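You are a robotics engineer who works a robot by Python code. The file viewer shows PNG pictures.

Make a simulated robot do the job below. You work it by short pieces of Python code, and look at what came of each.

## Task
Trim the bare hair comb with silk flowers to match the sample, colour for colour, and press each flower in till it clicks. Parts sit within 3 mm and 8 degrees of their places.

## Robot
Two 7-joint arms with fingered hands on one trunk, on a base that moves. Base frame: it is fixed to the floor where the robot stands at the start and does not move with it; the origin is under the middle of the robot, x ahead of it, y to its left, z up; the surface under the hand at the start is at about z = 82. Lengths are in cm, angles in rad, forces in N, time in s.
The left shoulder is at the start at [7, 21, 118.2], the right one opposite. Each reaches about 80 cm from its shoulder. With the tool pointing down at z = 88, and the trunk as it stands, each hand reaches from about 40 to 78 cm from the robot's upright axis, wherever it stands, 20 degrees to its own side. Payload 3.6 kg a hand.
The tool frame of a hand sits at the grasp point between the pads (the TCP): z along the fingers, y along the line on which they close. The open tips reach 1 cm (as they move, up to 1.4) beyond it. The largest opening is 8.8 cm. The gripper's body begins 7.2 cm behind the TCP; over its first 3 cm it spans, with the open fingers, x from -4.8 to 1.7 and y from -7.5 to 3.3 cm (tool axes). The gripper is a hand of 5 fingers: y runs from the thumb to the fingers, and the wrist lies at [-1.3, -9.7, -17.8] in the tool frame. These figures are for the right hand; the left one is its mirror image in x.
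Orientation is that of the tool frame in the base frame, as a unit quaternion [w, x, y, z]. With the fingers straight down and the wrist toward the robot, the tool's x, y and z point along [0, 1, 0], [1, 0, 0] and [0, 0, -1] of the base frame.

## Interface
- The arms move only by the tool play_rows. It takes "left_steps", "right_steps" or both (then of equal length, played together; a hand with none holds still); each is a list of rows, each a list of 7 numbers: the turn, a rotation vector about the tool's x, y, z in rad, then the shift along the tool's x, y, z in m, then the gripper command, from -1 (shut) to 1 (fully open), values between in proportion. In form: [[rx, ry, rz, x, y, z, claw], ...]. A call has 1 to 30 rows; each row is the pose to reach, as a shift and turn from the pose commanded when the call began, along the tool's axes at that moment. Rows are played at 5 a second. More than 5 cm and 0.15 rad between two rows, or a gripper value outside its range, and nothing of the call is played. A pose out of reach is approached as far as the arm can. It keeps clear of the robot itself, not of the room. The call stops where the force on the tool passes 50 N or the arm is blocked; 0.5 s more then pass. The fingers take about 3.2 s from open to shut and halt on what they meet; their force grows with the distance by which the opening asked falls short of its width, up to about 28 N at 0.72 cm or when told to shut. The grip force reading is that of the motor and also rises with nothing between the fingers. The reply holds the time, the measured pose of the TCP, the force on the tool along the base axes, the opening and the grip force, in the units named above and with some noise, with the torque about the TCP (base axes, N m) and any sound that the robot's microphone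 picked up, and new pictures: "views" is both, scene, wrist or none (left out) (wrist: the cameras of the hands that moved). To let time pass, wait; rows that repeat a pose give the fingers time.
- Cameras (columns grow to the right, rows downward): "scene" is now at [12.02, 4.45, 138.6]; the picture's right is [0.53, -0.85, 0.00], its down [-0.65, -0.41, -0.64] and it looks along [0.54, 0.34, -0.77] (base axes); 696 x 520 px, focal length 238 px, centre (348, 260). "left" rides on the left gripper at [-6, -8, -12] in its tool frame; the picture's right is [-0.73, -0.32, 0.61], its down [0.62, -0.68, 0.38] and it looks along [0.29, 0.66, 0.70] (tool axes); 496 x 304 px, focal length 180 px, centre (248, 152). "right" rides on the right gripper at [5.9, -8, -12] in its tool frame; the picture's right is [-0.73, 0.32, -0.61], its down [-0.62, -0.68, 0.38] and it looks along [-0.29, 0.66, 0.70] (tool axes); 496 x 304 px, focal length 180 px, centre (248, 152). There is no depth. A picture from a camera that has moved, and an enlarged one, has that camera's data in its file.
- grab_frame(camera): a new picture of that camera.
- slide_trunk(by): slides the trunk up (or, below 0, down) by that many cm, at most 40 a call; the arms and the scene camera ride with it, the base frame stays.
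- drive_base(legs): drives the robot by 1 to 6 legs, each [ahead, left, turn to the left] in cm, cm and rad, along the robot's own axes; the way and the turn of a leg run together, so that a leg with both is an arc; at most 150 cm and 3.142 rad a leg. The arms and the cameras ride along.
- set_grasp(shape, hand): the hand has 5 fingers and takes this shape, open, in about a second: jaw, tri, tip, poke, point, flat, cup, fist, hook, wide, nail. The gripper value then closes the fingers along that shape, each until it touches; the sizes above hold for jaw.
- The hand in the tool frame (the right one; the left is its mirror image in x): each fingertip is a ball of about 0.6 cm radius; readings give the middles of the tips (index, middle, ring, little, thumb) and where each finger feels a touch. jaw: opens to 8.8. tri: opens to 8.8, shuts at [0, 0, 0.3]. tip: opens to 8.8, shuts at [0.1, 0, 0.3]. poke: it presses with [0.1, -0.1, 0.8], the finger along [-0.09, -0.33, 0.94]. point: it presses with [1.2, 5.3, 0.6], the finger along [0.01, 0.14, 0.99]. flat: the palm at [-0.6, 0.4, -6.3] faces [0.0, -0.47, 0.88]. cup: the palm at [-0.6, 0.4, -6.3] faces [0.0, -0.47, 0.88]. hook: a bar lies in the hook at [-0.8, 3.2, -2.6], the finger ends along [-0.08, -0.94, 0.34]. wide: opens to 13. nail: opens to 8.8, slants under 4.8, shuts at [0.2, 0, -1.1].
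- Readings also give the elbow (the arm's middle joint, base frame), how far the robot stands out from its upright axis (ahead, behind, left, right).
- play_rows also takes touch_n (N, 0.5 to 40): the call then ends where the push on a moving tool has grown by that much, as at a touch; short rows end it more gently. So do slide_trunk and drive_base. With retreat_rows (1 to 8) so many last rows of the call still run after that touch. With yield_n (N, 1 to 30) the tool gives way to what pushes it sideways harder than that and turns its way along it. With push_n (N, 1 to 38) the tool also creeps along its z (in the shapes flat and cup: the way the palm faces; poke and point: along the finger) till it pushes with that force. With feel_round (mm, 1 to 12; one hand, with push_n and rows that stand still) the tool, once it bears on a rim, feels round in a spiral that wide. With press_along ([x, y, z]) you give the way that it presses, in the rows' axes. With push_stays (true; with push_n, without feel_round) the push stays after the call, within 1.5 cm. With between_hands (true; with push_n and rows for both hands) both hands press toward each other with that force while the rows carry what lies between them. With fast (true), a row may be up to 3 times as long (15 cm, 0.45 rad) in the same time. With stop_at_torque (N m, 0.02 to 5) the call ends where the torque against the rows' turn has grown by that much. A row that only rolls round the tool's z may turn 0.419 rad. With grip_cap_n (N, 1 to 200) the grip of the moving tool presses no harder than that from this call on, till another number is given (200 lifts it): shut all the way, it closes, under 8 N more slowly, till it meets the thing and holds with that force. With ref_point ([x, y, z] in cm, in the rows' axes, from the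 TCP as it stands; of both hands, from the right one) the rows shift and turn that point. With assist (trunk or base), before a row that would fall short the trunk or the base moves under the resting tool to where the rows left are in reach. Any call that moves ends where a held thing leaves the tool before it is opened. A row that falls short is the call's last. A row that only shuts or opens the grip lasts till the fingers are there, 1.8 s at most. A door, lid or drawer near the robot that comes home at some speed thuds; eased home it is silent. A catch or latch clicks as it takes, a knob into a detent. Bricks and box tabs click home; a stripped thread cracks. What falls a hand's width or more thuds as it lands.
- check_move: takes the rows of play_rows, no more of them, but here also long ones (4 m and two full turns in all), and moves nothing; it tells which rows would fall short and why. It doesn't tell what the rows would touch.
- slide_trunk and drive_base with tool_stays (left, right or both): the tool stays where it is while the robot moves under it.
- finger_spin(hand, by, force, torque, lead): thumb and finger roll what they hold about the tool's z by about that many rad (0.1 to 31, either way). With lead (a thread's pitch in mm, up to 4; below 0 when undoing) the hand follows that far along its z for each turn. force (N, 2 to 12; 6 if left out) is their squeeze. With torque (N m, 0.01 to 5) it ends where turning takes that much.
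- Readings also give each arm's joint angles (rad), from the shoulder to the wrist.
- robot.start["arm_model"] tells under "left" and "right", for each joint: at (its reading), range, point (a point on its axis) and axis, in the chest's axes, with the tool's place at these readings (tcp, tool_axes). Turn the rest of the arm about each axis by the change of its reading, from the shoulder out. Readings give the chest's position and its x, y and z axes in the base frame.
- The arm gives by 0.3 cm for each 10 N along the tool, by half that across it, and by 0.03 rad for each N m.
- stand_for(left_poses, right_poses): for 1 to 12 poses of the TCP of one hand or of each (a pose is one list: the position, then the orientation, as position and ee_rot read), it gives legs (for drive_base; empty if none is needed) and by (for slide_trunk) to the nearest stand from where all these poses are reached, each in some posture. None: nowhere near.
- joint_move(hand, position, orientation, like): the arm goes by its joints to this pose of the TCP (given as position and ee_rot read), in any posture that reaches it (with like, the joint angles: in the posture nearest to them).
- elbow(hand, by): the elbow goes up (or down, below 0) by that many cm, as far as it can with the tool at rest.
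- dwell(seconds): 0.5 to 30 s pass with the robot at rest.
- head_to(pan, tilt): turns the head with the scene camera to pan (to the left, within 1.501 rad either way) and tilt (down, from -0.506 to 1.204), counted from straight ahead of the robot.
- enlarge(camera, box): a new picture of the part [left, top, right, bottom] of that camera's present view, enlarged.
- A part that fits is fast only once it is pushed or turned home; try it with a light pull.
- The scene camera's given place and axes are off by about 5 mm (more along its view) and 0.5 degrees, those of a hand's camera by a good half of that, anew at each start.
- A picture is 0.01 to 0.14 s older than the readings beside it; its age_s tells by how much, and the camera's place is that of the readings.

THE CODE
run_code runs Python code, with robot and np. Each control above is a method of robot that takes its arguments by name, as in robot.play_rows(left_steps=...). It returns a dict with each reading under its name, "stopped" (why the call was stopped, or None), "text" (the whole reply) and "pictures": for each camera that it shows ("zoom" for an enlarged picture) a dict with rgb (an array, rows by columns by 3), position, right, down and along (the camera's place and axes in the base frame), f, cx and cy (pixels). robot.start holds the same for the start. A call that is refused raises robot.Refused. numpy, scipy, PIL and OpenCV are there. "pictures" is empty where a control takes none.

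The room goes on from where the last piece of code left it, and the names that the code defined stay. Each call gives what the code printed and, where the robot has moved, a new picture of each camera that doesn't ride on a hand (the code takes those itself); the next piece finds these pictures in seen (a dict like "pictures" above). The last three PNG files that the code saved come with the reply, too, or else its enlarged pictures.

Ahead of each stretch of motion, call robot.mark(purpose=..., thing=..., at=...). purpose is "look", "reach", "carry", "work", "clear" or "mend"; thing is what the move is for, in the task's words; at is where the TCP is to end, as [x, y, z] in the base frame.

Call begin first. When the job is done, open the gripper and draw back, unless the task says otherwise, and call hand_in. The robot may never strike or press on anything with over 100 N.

Request:
begin()

```text
The code runs in /workdir/runs/start0.
time: 0.0
left_position: [39.63, 42.67, 111.95]
left_ee_rot: [0.0, 0.707, 0.707, -0.001]
left_wrist_force: [0.2, 0.1, 0.5]
left_wrist_torque: [0.01, 0.0, 0.0]
left_finger_gap: 8.79
left_grasp_force: 0.1
left_shape: jaw
left_fingertips: [[-0.49, 4.88, 0.16], [0.9, 5.02, 0.32], [2.29, 4.93, -0.02], [3.62, 4.85, -1.58], [0.05, -4.98, 0.1]]
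left_joint angles: [-1.082, 1.391, 1.559, 2.126, 1.506, -1.414, 0.379]
left_elbow: [4.76, 51.74, 117.13]
right_position: [58.43, 3.06, 106.36]
right_ee_rot: [0.0, 0.708, 0.707, -0.001]
right_wrist_force: [-0.7, -0.1, -0.9]
right_wrist_torque: [0.04, 0.02, 0.01]
right_finger_gap: 8.77
right_grasp_force: 0.1
right_shape: jaw
right_fingertips: [[0.45, 4.95, 0.22], [-0.96, 4.96, 0.31], [-2.36, 5.02, 0.05], [-3.54, 4.87, -1.6], [0.0, -4.98, 0.04]]
right_joint angles: [1.733, 0.236, -1.597, 1.51, -2.037, 1.41, -1.824]
right_elbow: [37.24, -25.25, 122.93]
trunk travel left (down, up): [-71.8, 22.2]
robot x, y, heading: [0.11, -0.03, -0.001]
stands out: [64.8, 26.7, 58.0, 31.1]
chest position: [0.15, 0.15, 118.19]
chest axes: [[1.0, 0.0, -0.0024], [0.0, 1.0, -0.0016], [0.0024, 0.0016, 1.0]]
head pan, tilt: [0.564, 0.874]
at 0 s; pictures: scene
```

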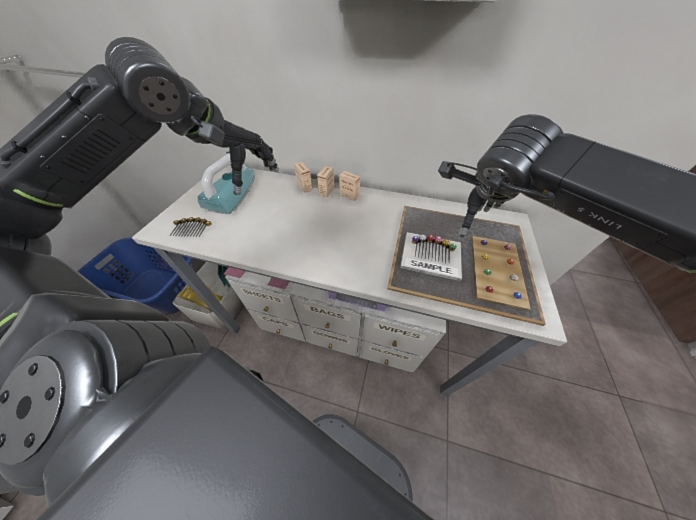

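```python
from PIL import Image
import os
def save(p,name,scale=1):
    im=Image.fromarray(p['rgb'] if isinstance(p,dict) else p)
    if scale!=1: im=im.resize((int(im.width*scale),int(im.height*scale)),Image.LANCZOS)
    im.save(name)
print(robot.start.keys())
print(robot.start['arm_model'])
z1=robot.enlarge(camera='scene',box=[385,200,555,330])['pictures']['zoom']
z2=robot.enlarge(camera='scene',box=[155,200,230,256])['pictures']['zoom']
z3=robot.enlarge(camera='scene',box=[395,222,475,282])['pictures']['zoom']
for z in (z1,z2,z3): print({k:(v if k!='rgb' else v.shape) for k,v in z.items()})
save(z1,'a.png');save(z2,'b.png');save(z3,'c.png')
```

```text
dict_keys(['stopped', 'text', 'time', 'left_position', 'left_ee_rot', 'left_wrist_force', 'left_wrist_torque', 'left_finger_gap', 'left_grasp_force', 'left_shape', 'left_fingertips', 'left_joint angles', 'left_elbow', 'right_position', 'right_ee_rot', 'right_wrist_force', 'right_wrist_torque', 'right_finger_gap', 'right_grasp_force', 'right_shape', 'right_fingertips', 'right_joint angles', 'right_elbow', 'trunk travel left (down, up)', 'robot x, y, heading', 'stands out', 'chest position', 'chest axes', 'head pan, tilt', 'pictures', 'arm_model'])
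{'left': {'at': [-1.08158, 1.39085, 1.55858, 2.12546, 1.50622, -1.41354, 0.37856], 'range': [[-1.15192, 2.96706], [-0.40143, 2.56563], [-2.56563, 2.56563], [0.03491, 2.51327], [-2.86234, 2.86234], [-1.41372, 1.41372], [-3.00197, 3.00197]], 'point': [[6.72, 14.04, 0.05], [6.72, 20.84, 0.06], [5.27, 29.89, -0.7], [4.42, 51.54, -1.16], [13.06, 50.83, 3.34], [29.4, 43.57, 11.84], [32.73, 43.58, 7.46]], 'axis': [[0.0, -1.0, -0.0016], [0.4721, 0.0014, -0.8816], [0.1578, -0.984, 0.0829], [0.4614, -0.0007, -0.8872], [-0.8253, 0.3667, -0.4295], [-0.2951, -0.9285, -0.2255], [-0.6048, -0.0012, 0.7964]], 'slides': [False, False, False, False, False, False, False], 'tcp': [39.16, 42.34, -5.91], 'tool_axes': [[0.0008, 1.0, 0.0021], [1.0, -0.0008, 0.0037], [0.0037, 0.0021, -1.0]]}, 'right': {'at': [1.73346, 0.23597, -1.59663, 1.50971, -2.03732, 1.4104, -1.82335], 'range': [[-1.15192, 2.96706], [-0.40143, 2.56563], [-2.56563, 2.56563], [0.03491, 2.51327], [-2.86234, 2.86234], [-1.41372, 1.41372], [-3.00197, 3.00197]], 'point': [[6.72, -14.43, 0.01], [6.72, -21.22, 0.0], [15.55, -23.37, 1.46], [36.83, -25.57, 4.93], [42.3, -17.51, 5.61], [48.1, 1.42, 6.09], [51.42, 1.43, 1.71]], 'axis': [[0.0, -1.0, -0.0016], [0.1643, 0.0016, -0.9864], [0.9591, -0.234, 0.1594], [-0.1583, 0.0235, 0.9871], [0.2928, 0.9559, 0.0242], [-0.771, 0.2509, -0.5854], [0.6051, 0.0019, -0.7961]], 'slides': [False, False, False, False, False, False, False], 'tcp': [57.86, 2.72, -11.65], 'tool_axes': [[-0.0002, 1.0, 0.0022], [1.0, 0.0002, 0.0041], [0.0041, 0.0022, -1.0]]}}
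{'position': array([ 12.02,   4.45, 138.6 ]), 'right': array([ 5.337e-01, -8.457e-01,  1.000e-04]), 'down': array([-0.6502, -0.4104, -0.6393]), 'along': array([ 0.5407,  0.3411, -0.7689]), 'f': 950.5, 'cx': -140.0, 'cy': 240.0, 'age_s': 0.024, 'rgb': (520, 696, 3)}
{'position': array([ 12.02,   4.45, 138.6 ]), 'right': array([ 5.337e-01, -8.457e-01,  1.000e-04]), 'down': array([-0.6502, -0.4104, -0.6393]), 'along': array([ 0.5407,  0.3411, -0.7689]), 'f': 2205.1, 'cx': 1791.0, 'cy': 557.0, 'age_s': 0.024, 'rgb': (520, 696, 3)}
{'position': array([ 12.02,   4.45, 138.6 ]), 'right': array([ 5.337e-01, -8.457e-01,  1.000e-04]), 'down': array([-0.6502, -0.4104, -0.6393]), 'along': array([ 0.5407,  0.3411, -0.7689]), 'f': 2059.4, 'cx': -406.0, 'cy': 329.3, 'age_s': 0.024, 'rgb': (520, 696, 3)}
at 0 s; pictures: a.png, b.png, c.png
```

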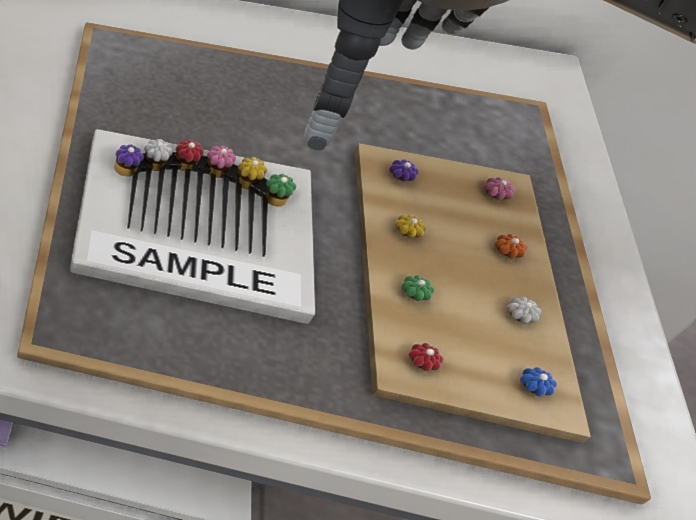

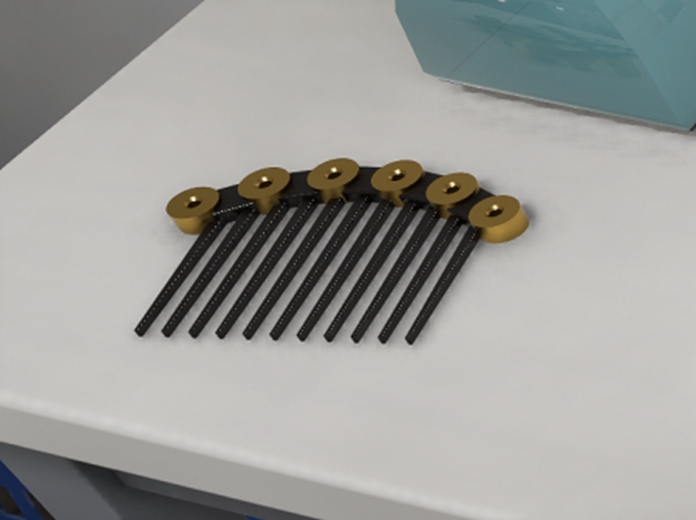

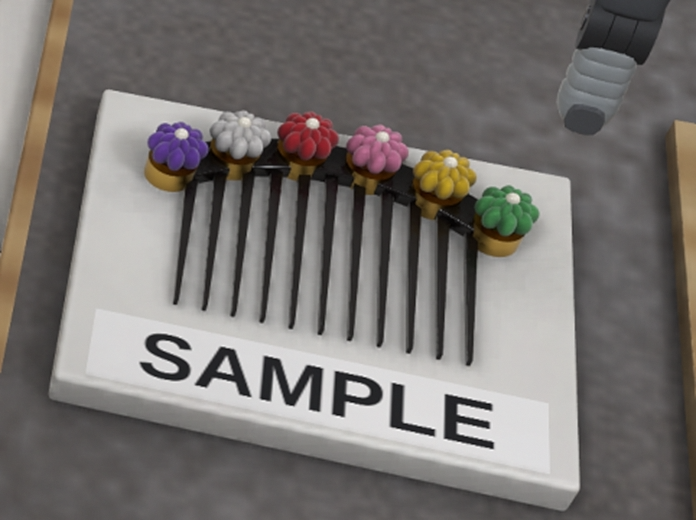

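```python
def ray(p,u,v):
    d=p['along']+p['right']*(u-p['cx'])/p['f']+p['down']*(v-p['cy'])/p['f']
    return np.array(p['position'],float),d/np.linalg.norm(d)
def onz(p,u,v,z):
    o,d=ray(p,u,v); return o+d*(z-o[2])/d[2]
def proj(p,P):
    q=np.array(P,float)-p['position']; a=q@p['along']
    return np.array([p['cx']+p['f']*(q@p['right'])/a,p['cy']+p['f']*(q@p['down'])/a])
np.set_printoptions(precision=3,suppress=True)
print('holes')
for uv in [(193,203),(264,183),(333,174),(397,175),(452,188),(494,212)]: print(onz(z2,*uv,83))
print('teeth',onz(z2,139,333,82.2),onz(z2,410,342,82.2))
print('sample')
for uv in [(181,133),(244,122),(313,123),(383,136),(451,162),(513,199)]: print(onz(z3,*uv,85.5))
print('flowers')
for uv in [(405,166),(502,184),(411,222),(513,241),(420,283),(526,305),(429,352),(543,376)]: print(onz(z1,*uv,84.5))
print('board',[onz(z1,*uv,83.5) for uv in [(359,144),(529,175),(589,437),(376,391)]])
print('mat',[onz(z1,*uv,82.5) for uv in [(87,23),(545,102),(650,497),(18,353)]])
s=robot.start['pictures']['scene']
print('table',[onz(s,*uv,82) for uv in [(133,238),(567,341),(527,214),(225,165)]])
l=robot.grab_frame(camera='left')['pictures']['left'];r=robot.grab_frame(camera='right')['pictures']['right']
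save(l,'a.png',2);save(r,'b.png',2)
z4=robot.enlarge(camera='scene',box=[120,130,300,265])['pictures']['zoom'];save(z4,'c.png')
```

```text
holes
[33.574 89.547 83.   ]
[35.706 88.316 83.   ]
[37.436 86.554 83.   ]
[38.708 84.429 83.   ]
[39.353 81.999 83.   ]
[39.325 79.483 83.   ]
teeth [28.596 85.871 82.2  ] [33.558 77.142 82.2  ]
sample
[68.635 14.888 85.5  ]
[70.402 13.154 85.5  ]
[71.7   11.001 85.5  ]
[72.412  8.616 85.5  ]
[72.43   6.117 85.5  ]
[71.797  3.697 85.5  ]
flowers
[79.532 -3.966 84.5  ]
[ 81.534 -10.787  84.5  ]
[73.674 -5.657 84.5  ]
[ 75.764 -12.447  84.5  ]
[68.016 -7.467 84.5  ]
[ 69.958 -14.162  84.5  ]
[62.237 -9.234 84.5  ]
[ 64.288 -16.007  84.5  ]
board [array([81.381, -0.356, 83.5  ]), array([ 85.03 , -12.729,  83.5  ]), array([ 61.859, -19.549,  83.5  ]), array([58.051, -7.148, 83.5  ])]
mat [array([85.562, 25.418, 82.5  ]), array([ 96.644, -12.877,  82.5  ]), array([ 60.185, -23.715,  82.5  ]), array([48.68 , 14.525, 82.5  ])]
table [array([21.427, 95.703, 82.   ]), array([ 58.537, -28.722,  82.   ]), array([105.788, -14.553,  82.   ]), array([ 69.838, 108.423,  82.   ])]
at 0 s; pictures: a.png, b.png, c.png
```

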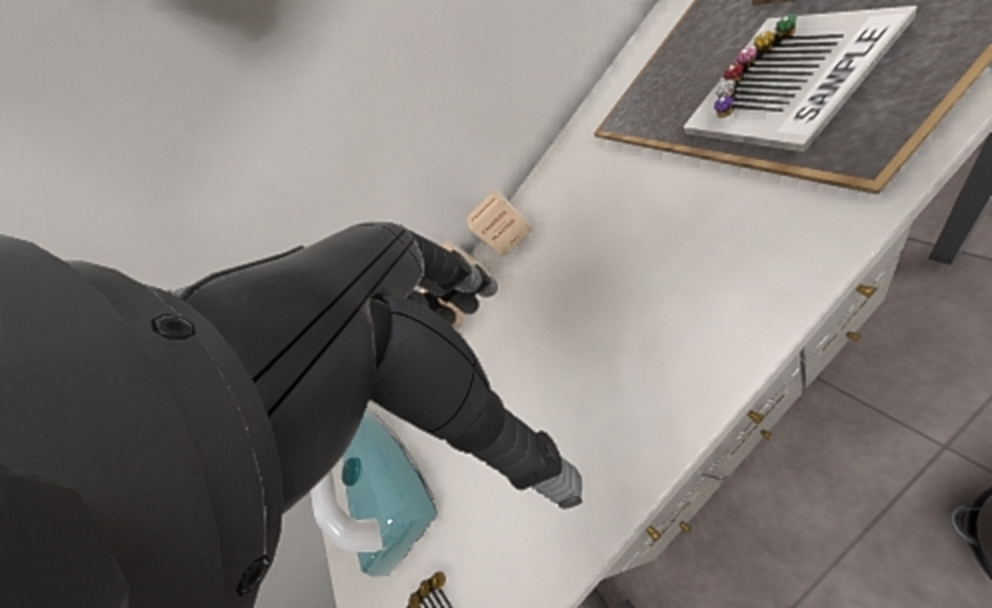

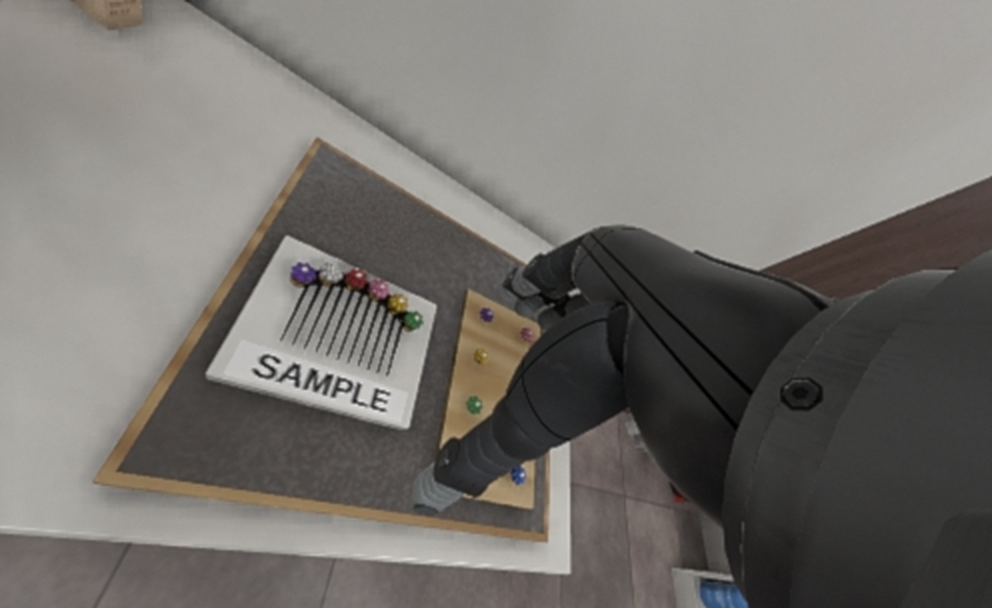

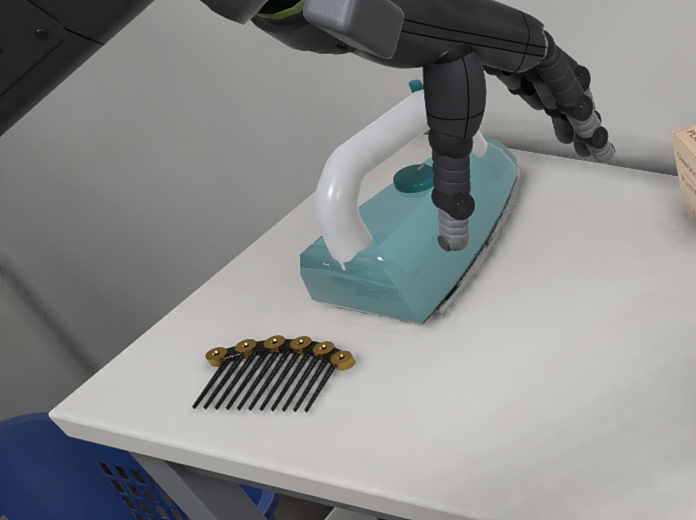

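```python
def zoom(cam,box): return robot.enlarge(camera=cam,box=[int(round(b)) for b in box])['pictures']['zoom']
zl=zoom('left',[340,0,420,65]); zr=zoom('right',[138,118,220,178]); zs=zoom('scene',[474,262,530,304])
save(zl,'a.png',1.5);save(zr,'b.png',1.5);save(zs,'c.png')
for z in (zl,zr,zs): print({k:(v if k!='rgb' else v.shape) for k,v in z.items()})
```

```text
{'position': array([ 31.8 ,  36.74, 123.87]), 'right': array([-0.324, -0.726, -0.607]), 'down': array([-0.681,  0.624, -0.383]), 'along': array([ 0.656,  0.289, -0.697]), 'f': 840.5, 'cx': -369.4, 'cy': 710.9, 'age_s': 0.018, 'rgb': (304, 496, 3)}
{'position': array([ 50.38,   9.07, 118.15]), 'right': array([ 0.323, -0.726,  0.607]), 'down': array([-0.682, -0.623, -0.383]), 'along': array([ 0.656, -0.291, -0.696]), 'f': 910.6, 'cx': 597.6, 'cy': 172.3, 'age_s': 0.02, 'rgb': (304, 496, 3)}
{'position': array([ 12.02,   4.45, 138.6 ]), 'right': array([ 0.534, -0.846,  0.   ]), 'down': array([-0.65 , -0.41 , -0.639]), 'along': array([ 0.541,  0.341, -0.769]), 'f': 2941.9, 'cx': -1558.7, 'cy': -24.8, 'age_s': 0.024, 'rgb': (520, 696, 3)}
at 0 s; pictures: a.png, b.png, c.png
```

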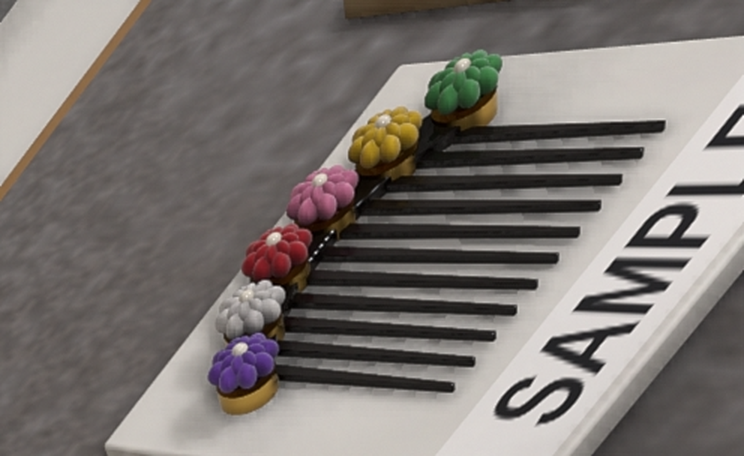

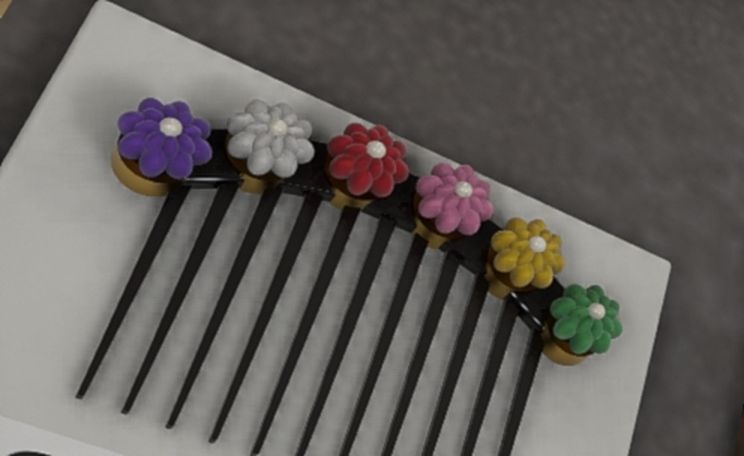

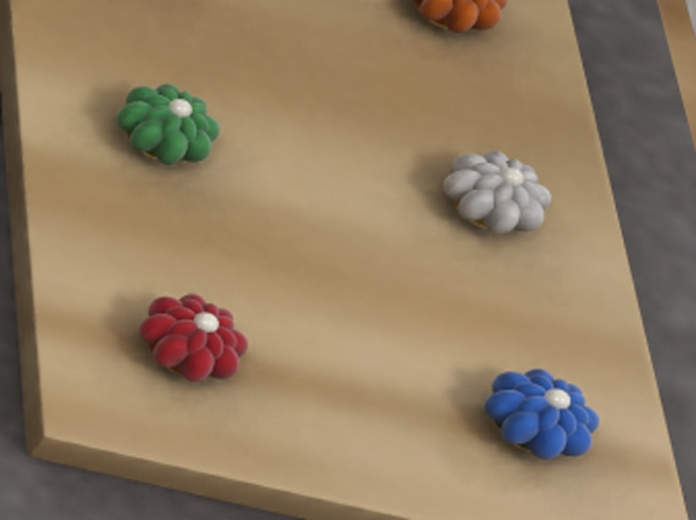

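```python
def tri(*obs):
    A=np.zeros((3,3));b=np.zeros(3);rs=[]
    for p,u,v in obs:
        o,d=ray(p,u,v);M=np.eye(3)-np.outer(d,d);A+=M;b+=M@o;rs.append((o,M))
    P=np.linalg.solve(A,b)
    return P,np.array([np.linalg.norm(M@(P-o)) for o,M in rs])
S=[(181,133),(244,122),(313,123),(383,136),(451,162),(513,199)]
L=[(240,349),(248,294),(274,239),(320,180),(384,122),(463,64)]
Rr=[(171,127),(280,128),(376,149),(464,189),(538,244),(597,312)]
for a,b,c in zip(S,L,Rr): print(tri((z3,*a),(zl,b[0]/1.5,b[1]/1.5),(zr,c[0]/1.5,c[1]/1.5)))
print('plinth',tri((z3,105,90),(zl,106/1.5,444/1.5),(zr,100/1.5,0)),tri((z3,570,178),(zl,399/1.5,65/1.5),(zr,671/1.5,263/1.5)))
print('mat',tri((z1,87,23),(l,596/2,132/2),(r,318/2,138/2)),tri((z1,18,353),(l,878/2,190/2),(r,96/2,481/2)))
zr2=zoom('right',[205,135,295,215]); zl2=zoom('left',[185,268,243,304]); zr3=zoom('right',[200,215,300,295])
save(zr2,'a.png',1.5);save(zl2,'b.png',1.5);save(zr3,'c.png',1.5)
```

```text
(array([67.85 , 14.314, 86.662]), array([0.496, 0.198, 0.331]))
(array([69.55 , 12.607, 86.721]), array([0.507, 0.189, 0.349]))
(array([70.816, 10.572, 86.685]), array([0.429, 0.159, 0.296]))
(array([71.498,  8.255, 86.696]), array([0.409, 0.145, 0.288]))
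(array([71.576,  5.833, 86.658]), array([0.398, 0.14 , 0.277]))
(array([71.009,  3.477, 86.681]), array([0.428, 0.194, 0.262]))
plinth (array([70.658, 17.965, 84.633]), array([0.545, 0.22 , 0.361])) (array([75.47 ,  2.018, 84.592]), array([0.388, 0.175, 0.25 ]))
mat (array([84.208, 24.438, 83.74 ]), array([0.576, 0.135, 0.454])) (array([49.292, 14.088, 82.528]), array([0.712, 0.46 , 0.299]))
at 0 s; pictures: a.png, b.png, c.png
```

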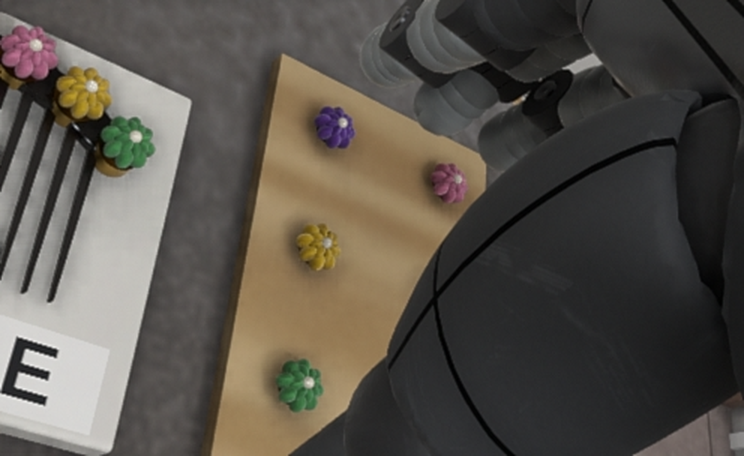

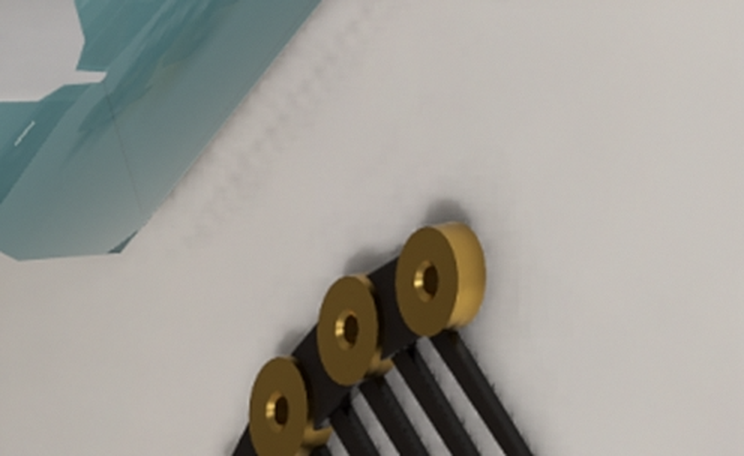

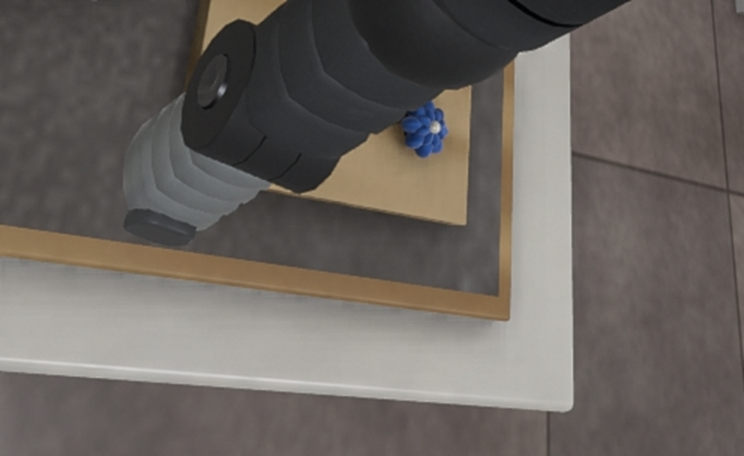

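```python
import cv2
from scipy.spatial.transform import Rotation as Rot
from scipy.optimize import least_squares
from scipy import ndimage as ndi
LM={}
for n,a,b,c in zip(['purple','white','red','pink','yellow','green'],S,L,Rr):
    LM['s_'+n]=tri((z3,*a),(zl,b[0]/1.5,b[1]/1.5),(zr,c[0]/1.5,c[1]/1.5))[0]
for n,uv in zip(['purple','pink','yellow','orange','green','white','red','blue'],[(405,166),(502,184),(411,222),(513,241),(420,283),(526,305),(429,352),(543,376)]):
    LM['f_'+n]=onz(z1,*uv,84.8)
SZ={'scene':(696,520),'left':(496,304),'right':(496,304)}
def frame(cam): return robot.grab_frame(camera=cam)['pictures'][cam]
def zoom_at(cam,P,mag=6,fr=None):
    fr=fr or frame(cam); u,v=proj(fr,P); W,H=SZ[cam]; w,h=W/mag,H/mag
    if not(0<u<W and 0<v<H) or (np.array(P)-fr['position'])@fr['along']<0: return None
    l_=min(max(u-w/2,0),W-w);t_=min(max(v-h/2,0),H-h)
    z=zoom(cam,[l_,t_,l_+w,t_+h]); z['cam']=cam; return z
def find_pearl(z,P,search=1.3):
    u,v=proj(z,P); dist=(np.array(P)-z['position'])@z['along']; s=z['f']/dist
    im=cv2.GaussianBlur(z['rgb'],(0,0),0.8).astype(float); mn=im.min(2); mx=im.max(2)
    r=0.19*s
    w=mn-0.5*(mx-mn)
    resp=ndi.gaussian_filter(w,r*0.6)-ndi.gaussian_filter(w,r*1.3)
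    sat=ndi.gaussian_filter((mx-mn)/(mx+10),r*1.5)
    yy,xx=np.mgrid[:w.shape[0],:w.shape[1]]
    # ring must be darker all round
    ring=np.max([ndi.shift(ndi.gaussian_filter(w,r*0.3),(1.8*r*np.sin(a),1.8*r*np.cos(a)),order=1,mode='nearest') for a in np.arange(0,6.28,0.524)],0)
    resp=ndi.gaussian_filter(w,r*0.5)-ring
    resp[(xx-u)**2+(yy-v)**2>(search*s)**2]=-999
    j,i=np.unravel_index(resp.argmax(),resp.shape)
    d=np.hypot(xx-i,yy-j)
    q=mn/(mx+1)
    lo=np.median(q[(d>1.6*r)&(d<2.2*r)]);hi=np.median(q[d<0.6*r])
    m=(q>(lo+hi)/2)&(d<1.9*r)
    lab,_=ndi.label(m); m=lab==lab[j,i]
    return xx[m].mean()+.5,yy[m].mean()+.5,np.sqrt(m.sum()/np.pi)/s,resp[j,i]
def tile(z,u,v,half,size=160,txt=''):
    M=np.array([[size/2/half,0,size/2-(u-.5)*size/2/half],[0,size/2/half,size/2-(v-.5)*size/2/half]])
    t=cv2.warpAffine(z['rgb'],M,(size,size),flags=cv2.INTER_CUBIC)
    cv2.drawMarker(t,(size//2,size//2),(0,255,255),cv2.MARKER_CROSS,7,1); cv2.putText(t,txt,(2,12),0,0.4,(255,255,0),1); return t
def sheet(ts,name,cols=7):
    while len(ts)%cols: ts=ts+[np.zeros_like(ts[0])]
    save(np.vstack([np.hstack(ts[i:i+cols]) for i in range(0,len(ts),cols)]),name)
OBS=[]
def mkobs(view,z,n,u,v,cam=None): return dict(view=view,cam=cam or z['cam'],n=n,x=(u-z['cx'])/z['f'],y=(v-z['cy'])/z['f'],pos=np.array(z['position']),R=np.array([z['right'],z['down'],z['along']]).T)
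def corr(z): return z
def collect(view,cam,names,search=1.3):
    fr=frame(cam); fr['cam']=cam; out=[];ts=[]
    for n in names:
        z=zoom_at(cam,LM[n],6,corr(fr))
        if z is None: continue
        u,v,rad,sc=find_pearl(corr(z),LM[n],search)
        ok=0.12<rad<0.32 and sc>25
        s=z['f']/((LM[n]-z['position'])@z['along'])
        ts.append(tile(z,u,v,1.4*s,txt=f'{cam[0]} {n} {rad:.2f} {"" if ok else "BAD"}'))
        if ok: out.append(mkobs(view,z,n,u,v))
    return out,ts
names=[n for n in LM if 'white' not in n]
new=[];ts=[]
for cam in SZ:
    o,t=collect('0'+cam,cam,names);new+=o;ts+=t
sheet(ts,'a.png')
zc0=zoom_at('scene',[36,84.5,83],10); zc0l=zl2; zc0l['cam']='left'
save(zc0,'b.png',1.5)
```

```text
at 0 s; pictures: a.png, b.png
```

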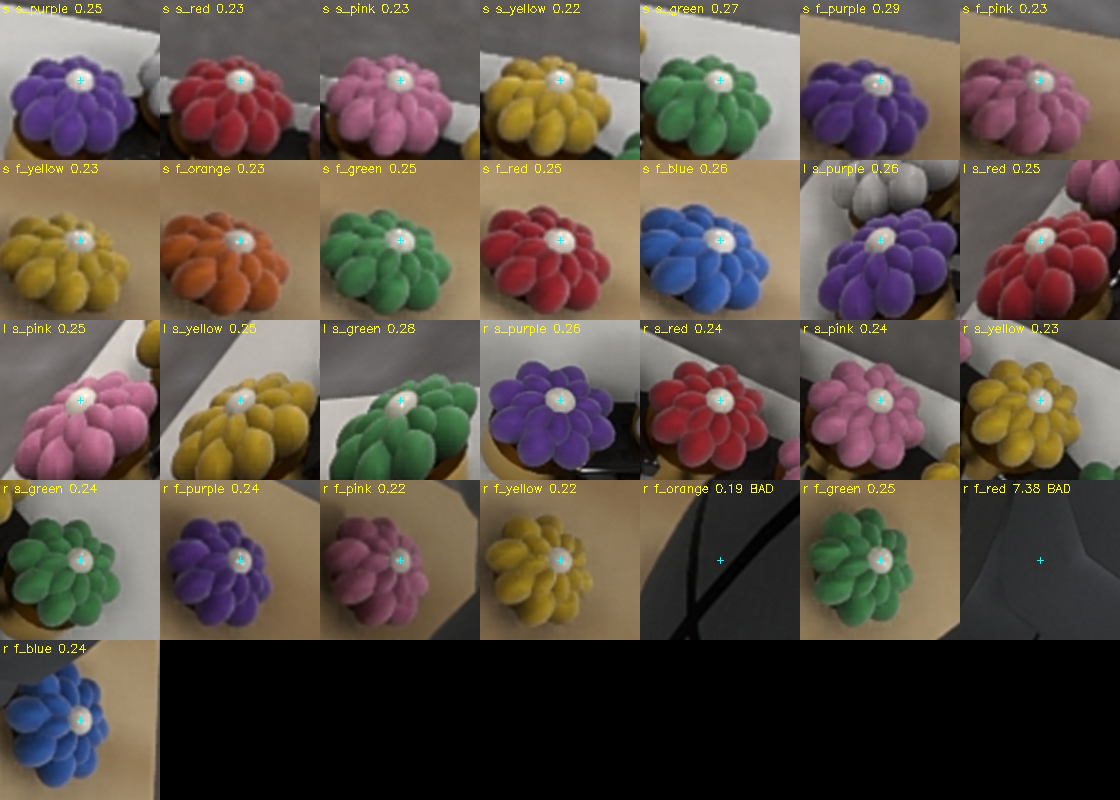

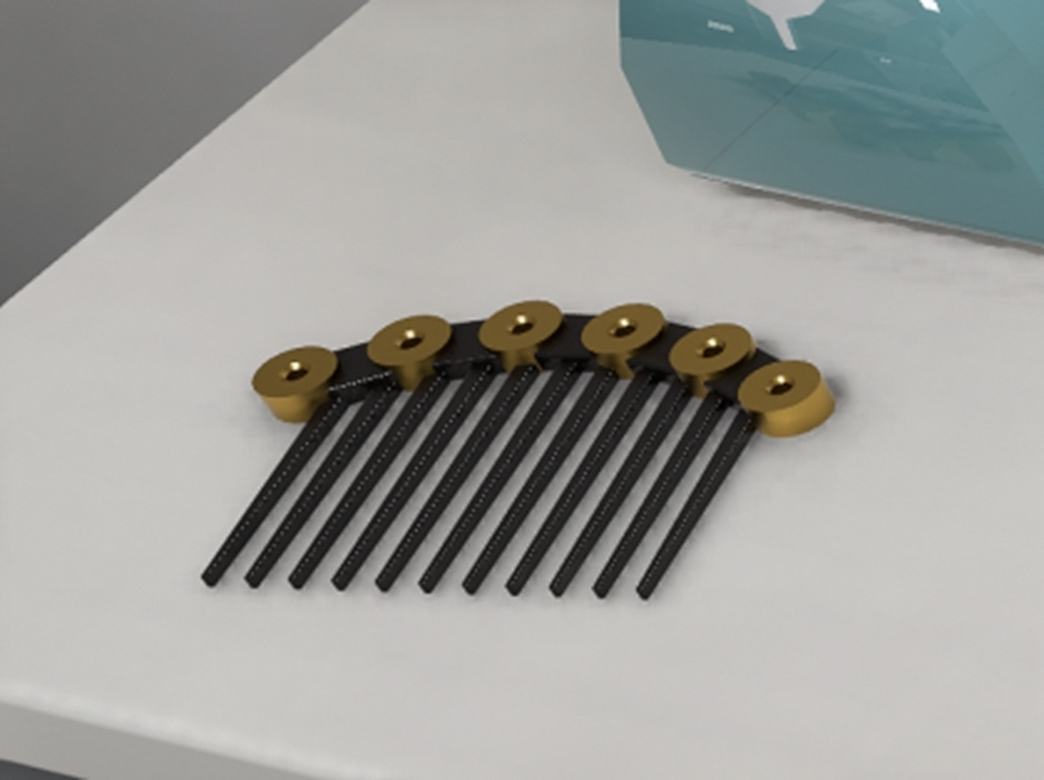

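```python
OBS+= [o for o in new if not(o['cam']=='scene' and o['n']=='f_purple')]
def projN(p,P):
    q=P-p['position']; a=q@p['along']
    return p['cx']+p['f']*(q@p['right'])/a,p['cy']+p['f']*(q@p['down'])/a
def rect(z,C,half=1.6,res=0.02,yaw=0):
    n=int(round(half/res)); g=np.arange(-n,n+1)*res
    up=np.array([np.cos(yaw),np.sin(yaw),0]); rt=np.array([np.sin(yaw),-np.cos(yaw),0])
    P=np.array(C,float)+(-g)[:,None,None]*up+g[None,:,None]*rt
    u,v=projN(z,P)
    return cv2.remap(z['rgb'],(u-.5).astype('f4'),(v-.5).astype('f4'),cv2.INTER_CUBIC),P
def find_socket(z,C,R0=0.92,search=0.8,fixR=False):
    res=0.02; im,P=rect(z,C,R0+search+0.4,res); n=im.shape[0]//2
    f=ndi.gaussian_filter(np.sqrt(im.astype(float))*16,(1.2,1.2,0)); gy,gx=np.gradient(f,axis=(0,1))
    A=np.arange(0,2*np.pi,np.pi/45); k=int(search/res); best=None
    G=[np.minimum(np.linalg.norm(gx*np.cos(a)+gy*np.sin(a),axis=2),6) for a in A]
    for R in ([R0] if fixR else np.arange(R0-0.08,R0+0.081,0.02)):
        acc=0
        for a,g in zip(A,G):
            j=n+int(round(R/res*np.sin(a)));i=n+int(round(R/res*np.cos(a)))
            acc=acc+g[j-k:j+k+1,i-k:i+k+1]
        if best is None or acc.max()>best[0]:
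            j,i=np.unravel_index(acc.argmax(),acc.shape);best=(acc.max(),i-k+n,j-k+n,R/res)
    c=np.array(best[1:],float)
    for it in range(3):
        rr=c[2]+np.arange(-4,4.01,0.25);pts=[]
        for a in A:
            g=np.linalg.norm(gx*np.cos(a)+gy*np.sin(a),axis=2)
            val=ndi.map_coordinates(g,[c[1]+rr*np.sin(a),c[0]+rr*np.cos(a)],order=1); m=val.argmax()
            if 1<m<len(rr)-2 and val[m]>2.0:
                ww=np.maximum(val-0.7*val[m],0); r_=(ww*rr).sum()/ww.sum()
                pts.append((c[0]+r_*np.cos(a),c[1]+r_*np.sin(a)))
        pts=np.array(pts)
        if len(pts)<10: break
        c=least_squares(lambda c:np.r_[np.hypot(pts[:,0]-c[0],pts[:,1]-c[1])-c[2],(c[2]-R0/res)*(10 if fixR else 0.01)],c,loss='cauchy',f_scale=0.6).x
    inl=int((abs(np.hypot(pts[:,0]-c[0],pts[:,1]-c[1])-c[2])<1).sum()) if len(pts) else 0
    Q=np.array([C[0]-(c[1]-n)*res,C[1]-(c[0]-n)*res,C[2]])
    t=cv2.getRectSubPix(im,(160,160),(float(c[0]),float(c[1]))).copy()
    for a in A[::3]: t[int(round(79.5+c[2]*np.sin(a))),int(round(79.5+c[2]*np.cos(a)))]=(0,255,255)
    t[79:81,79:81]=(0,255,255); cv2.putText(t,f'R{c[2]*res:.3f} n{inl}',(2,12),0,0.4,(255,0,0),1)
    return Q,c[2]*res,inl,t
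for i,uv in enumerate([(193,203),(264,183),(333,174),(397,175),(452,188),(494,212)]): LM[f'h{i}']=onz(z2,*uv,83)
ts=[]
for i in range(6):
    Q,R_,inl,t=find_socket(zc0,LM[f'h{i}']);print(Q,R_,inl);ts.append(t); OBS.append(mkobs('0scene',zc0,f'h{i}',*proj(zc0,Q)))
for i,uv in [(3,(278,410)),(4,(347,329)),(5,(426,280))]:
    Q,R_,inl,t=find_socket(zc0l,onz(zc0l,uv[0]/1.5,uv[1]/1.5,83));print(Q,R_,inl);ts.append(t); OBS.append(mkobs('0left',zc0l,f'h{i}',*proj(zc0l,Q)))
sheet(ts,'a.png',6)
TT=np.array([-0.286,0.958,0]);NN=np.array([0.958,0.286,0]);O=np.array([58.5,-28.7,0]);YAW=np.arctan2(0.286,0.958)
def W(t,n,z): return O+t*TT+n*NN+np.array([0,0,z])
def TN(P): return np.array([(P-O)@TT,(P-O)@NN,P[2]])
for n in LM: print(n,TN(LM[n]))
print(W(57,-34,0))
save(zoom('scene',[200,250,480,520]),'b.png',1.3)
print('cab',[TN(onz(s,*uv,0)) for uv in [(415,373),(262,330),(445,392),(237,333)]])
```

```text
[33.594 89.572 83.   ] 0.9109437152055623 75
[35.713 88.318 83.   ] 0.915309533560299 84
[37.451 86.553 83.   ] 0.9172830682831641 81
[38.685 84.406 83.   ] 0.9131579134700255 67
[39.326 82.004 83.   ] 0.9214871633112786 61
[39.359 79.526 83.   ] 0.9125672993231987 74
[39.664 82.23  83.   ] 0.892185619145232 56
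[40.305 79.914 83.   ] 0.88907438759175 75
[40.338 77.521 83.   ] 0.8857858254828554 82
s_purple [38.533 21.26  86.662]
s_white [36.411 22.4   86.721]
s_red [34.1   23.03  86.685]
s_pink [31.686 23.021 86.696]
s_yellow [29.343 22.404 86.658]
s_green [27.248 21.186 86.681]
f_purple [17.832 26.877 84.8  ]
f_pink [10.764 26.844 84.8  ]
f_yellow [17.887 20.815 84.8  ]
f_orange [10.824 20.875 84.8  ]
f_green [17.772 14.911 84.8  ]
f_white [10.842 14.856 84.8  ]
f_red [17.732  8.902 84.8  ]
f_blue [10.696  8.93  84.8  ]
h0 [120.409   9.94   83.   ]
h1 [118.62  11.63  83.  ]
h2 [116.438  12.783  83.   ]
h3 [114.038  13.395  83.   ]
h4 [111.526  13.317  83.   ]
h5 [109.123  12.571  83.   ]
[ 9.626 16.182  0.   ]
cab [array([19.484,  8.804,  0.   ]), array([111.592,   8.38 ,   0.   ]), array([3.614, 3.705, 0.   ]), array([125.204,   2.604,   0.   ])]
at 0 s; pictures: a.png, b.png
```

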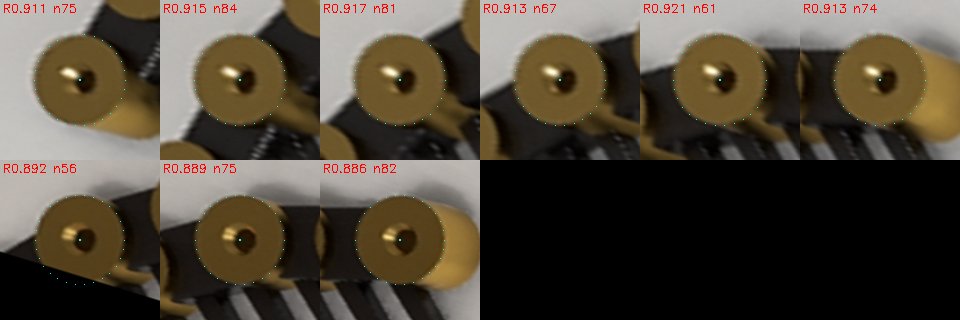

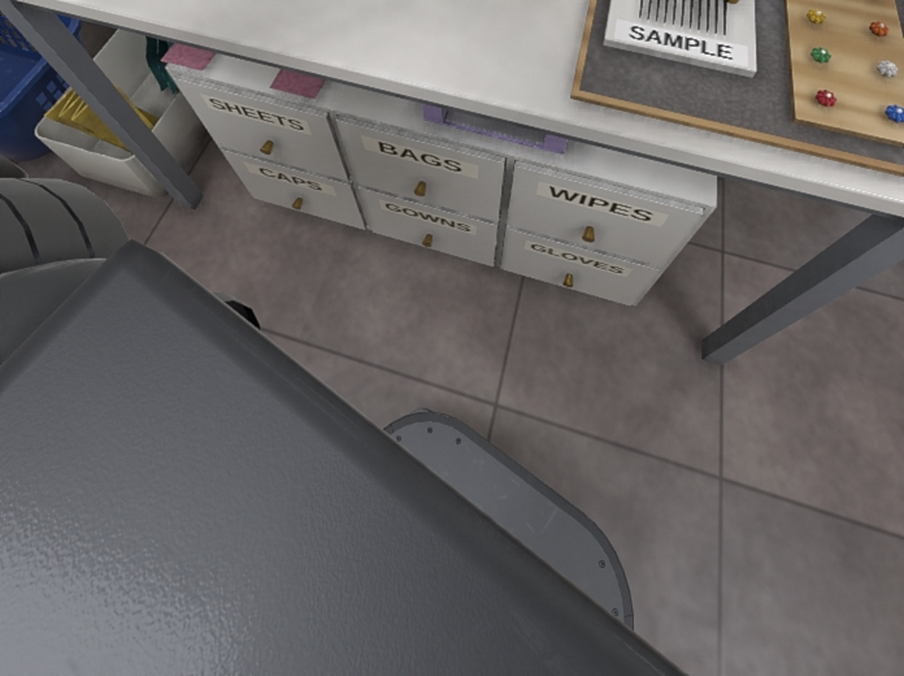

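```python
AM=robot.start['arm_model']
def fk(h,q):
    m=AM[h];Rm=np.eye(3);p=np.zeros(3);pts=[]
    for i in range(7):
        a=np.array(m['axis'][i]);c=np.array(m['point'][i]);Ri=Rot.from_rotvec(a/np.linalg.norm(a)*(q[i]-m['at'][i])).as_matrix()
        pts.append(Rm@c+p); p=p+Rm@(c-Ri@c);Rm=Rm@Ri
    return Rm@np.array(m['tcp'])+p,Rm@np.array(m['tool_axes']).T,pts
def Rdown(yaw): return Rot.from_rotvec([0,0,yaw]).as_matrix()@np.array([[0,1,0],[1,0,0],[0,0,-1.]])
def ik(h,P,Rt,chest,head,q0=None):
    Rc=Rot.from_rotvec([0,0,head]).as_matrix();p=Rc.T@(P-chest);R_=Rc.T@Rt;m=AM[h];lo,hi=np.array(m['range']).T
    q0=np.clip(m['at'] if q0 is None else q0,lo+1e-3,hi-1e-3)
    def f(q):
        a,b,_=fk(h,q); return np.r_[a-p,30*Rot.from_matrix(b.T@R_).as_rotvec(),0.1*((2*q-lo-hi)/(hi-lo))**3]
    s_=least_squares(f,q0,bounds=(lo,hi)); return s_.x,np.linalg.norm(s_.fun[:6]),Rc@fk(h,s_.x)[2][3]+chest
for zc in (118.2,):
  ch=W(57,-34,zc)
  for nm,h,P,yaws in [('comb','left',W(114,12,83),[-20,13,30]),('place','left',W(56,17,83),[-30,-10,13]),('red','right',W(17.7,9,84.5),[-30,0,20]),('pink','right',W(10.7,27,84.5),[-30,0,20]),('ins','right',W(56,17,84.5),[-25,0,20,40]),('insup','right',W(56,17,92),[-25,0,20,40])]:
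    for y in yaws:
        q,e,el=ik(h,P,Rdown(YAW+np.radians(y)),ch,YAW);print(zc,nm,y,round(e,2),q,TN(el))
```

```text
118.2 comb -20 1.41 [-1.152  1.81   0.366  1.221  2.862 -0.505 -1.354] [107.352 -18.594 119.222]
118.2 comb 13 0.0 [-0.975  1.887  0.092  1.419  1.69  -0.101  0.368] [106.868 -17.547 121.429]
118.2 comb 30 0.0 [-0.965  1.927  0.081  1.505  0.786 -0.299  1.551] [106.462 -16.654 122.171]
118.2 place -30 12.45 [-1.152  2.566  0.689  2.076  0.588 -0.483  1.629] [ 92.946  -1.961 127.17 ]
118.2 place -10 13.81 [-1.152  2.566  0.721  2.117  0.659 -0.686  1.865] [ 92.886  -1.95  127.241]
118.2 place 13 15.92 [-1.152  2.566  0.765  2.141  0.806 -0.889  2.101] [ 92.806  -1.938 127.342]
118.2 red -30 0.0 [ 0.826  1.438 -1.34   2.107 -2.633  1.08  -1.583] [  5.736 -21.759 113.993]
118.2 red 0 0.0 [ 0.388  1.529 -0.912  2.03  -2.42   0.634 -2.217] [  5.212 -24.262 115.512]
118.2 red 20 0.0 [ 0.64   1.543 -1.157  1.922 -1.891  0.458 -2.987] [  5.173 -24.23  116.041]
118.2 pink -30 0.0 [ 1.311  1.005 -1.703  1.211 -2.192  0.788 -2.051] [ 11.423  -9.102 112.982]
118.2 pink 0 0.29 [ 1.369  1.036 -1.816  1.109 -1.572  0.508 -3.002] [ 10.819  -9.695 113.878]
118.2 pink 20 6.39 [ 1.691  1.03  -2.346  1.323 -1.571  0.26  -3.002] [ 10.529  -9.579 118.289]
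118.2 ins -25 0.0 [ 1.741  0.019 -2.312  1.65  -2.061  1.184 -0.841] [ 37.332   3.324 121.541]
118.2 ins 0 0.0 [ 1.624  0.248 -2.161  1.764 -2.376  1.092 -1.236] [ 30.567   3.106 118.266]
118.2 ins 20 0.0 [ 1.45   0.43  -1.943  1.786 -2.474  0.968 -1.733] [ 25.434   1.415 113.702]
118.2 ins 40 0.0 [ 1.393  0.509 -1.858  1.746 -2.32   0.751 -2.245] [ 23.256   0.301 112.44 ]
118.2 insup -25 0.0 [ 1.964  0.03  -2.296  1.752 -1.88   1.163 -0.897] [ 37.008   1.831 128.263]
118.2 insup 0 0.0 [ 1.85   0.258 -2.166  1.865 -2.178  1.079 -1.268] [ 30.259   2.27  125.04 ]
118.2 insup 20 0.0 [ 1.685  0.442 -1.98   1.888 -2.272  0.981 -1.732] [ 25.065   1.547 120.405]
118.2 insup 40 0.0 [ 1.598  0.535 -1.876  1.847 -2.134  0.802 -2.257] [ 22.51    0.552 118.123]
at 0 s; pictures: none, as the robot has not moved
```

```python
ST=dict(robot.start)
def upd(r_,show=True):
    ST.update({k:v for k,v in r_.items() if k!='pictures'})
    if show: print(r_['text'])
    return r_
d=W(57,-34,0)[:2]-np.array(ST['robot x, y, heading'][:2]);th=YAW
leg=Rot.from_rotvec([0,0,-th/2]).apply([*d,0])[:2]/np.sinc(th/2/np.pi);print(leg)
robot.mark(purpose='reach',thing='bare hair comb',at=[35.4,68.4,112])
r_=upd(robot.drive_base(legs=[[float(leg[0]),float(leg[1]),float(th)]]))
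za=zoom_at('scene',[37,83,83],7);zb=zoom_at('left',[37,82.5,83],3)
save(za,'a.png',1.4);save(zb,'b.png',2);save(frame('left'),'c.png',2)
```

```text
[11.801 14.718]
time: 2.5
left_position: [35.39, 68.77, 112.06]
left_ee_rot: [0.001, 0.598, 0.802, -0.001]
left_wrist_force: [-0.2, 0.4, 0.3]
left_wrist_torque: [0.02, 0.03, 0.01]
left_finger_gap: 8.79
left_grasp_force: 0.1
left_shape: jaw
left_fingertips: [[-0.49, 4.88, 0.16], [0.9, 5.02, 0.32], [2.29, 4.93, -0.02], [3.62, 4.85, -1.58], [0.05, -4.98, 0.1]]
left_joint angles: [-1.08, 1.389, 1.559, 2.124, 1.508, -1.414, 0.377]
left_elbow: [-0.69, 67.25, 117.35]
right_position: [64.52, 35.91, 106.26]
right_ee_rot: [0.0, 0.599, 0.801, -0.001]
right_wrist_force: [-0.2, 0.2, 0.3]
right_wrist_torque: [-0.01, 0.01, 0.01]
right_finger_gap: 8.77
right_grasp_force: 0.1
right_shape: jaw
right_fingertips: [[0.45, 4.95, 0.22], [-0.96, 4.96, 0.31], [-2.36, 5.02, 0.05], [-3.54, 4.87, -1.6], [0.0, -4.98, 0.04]]
right_joint angles: [1.735, 0.234, -1.597, 1.506, -2.035, 1.412, -1.826]
right_elbow: [52.21, 2.88, 122.78]
trunk travel left (down, up): [-71.8, 22.2]
robot x, y, heading: [9.68, 17.28, 0.29]
stands out: [64.8, 26.7, 58.0, 31.0]
chest position: [9.62, 16.66, 118.18]
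chest axes: [[0.9588, 0.2842, -0.0024], [-0.2842, 0.9588, -0.0017], [0.0018, 0.0023, 1.0]]
head pan, tilt: [0.564, 0.874]
at 2 s; pictures: scene, a.png, b.png, c.png
```

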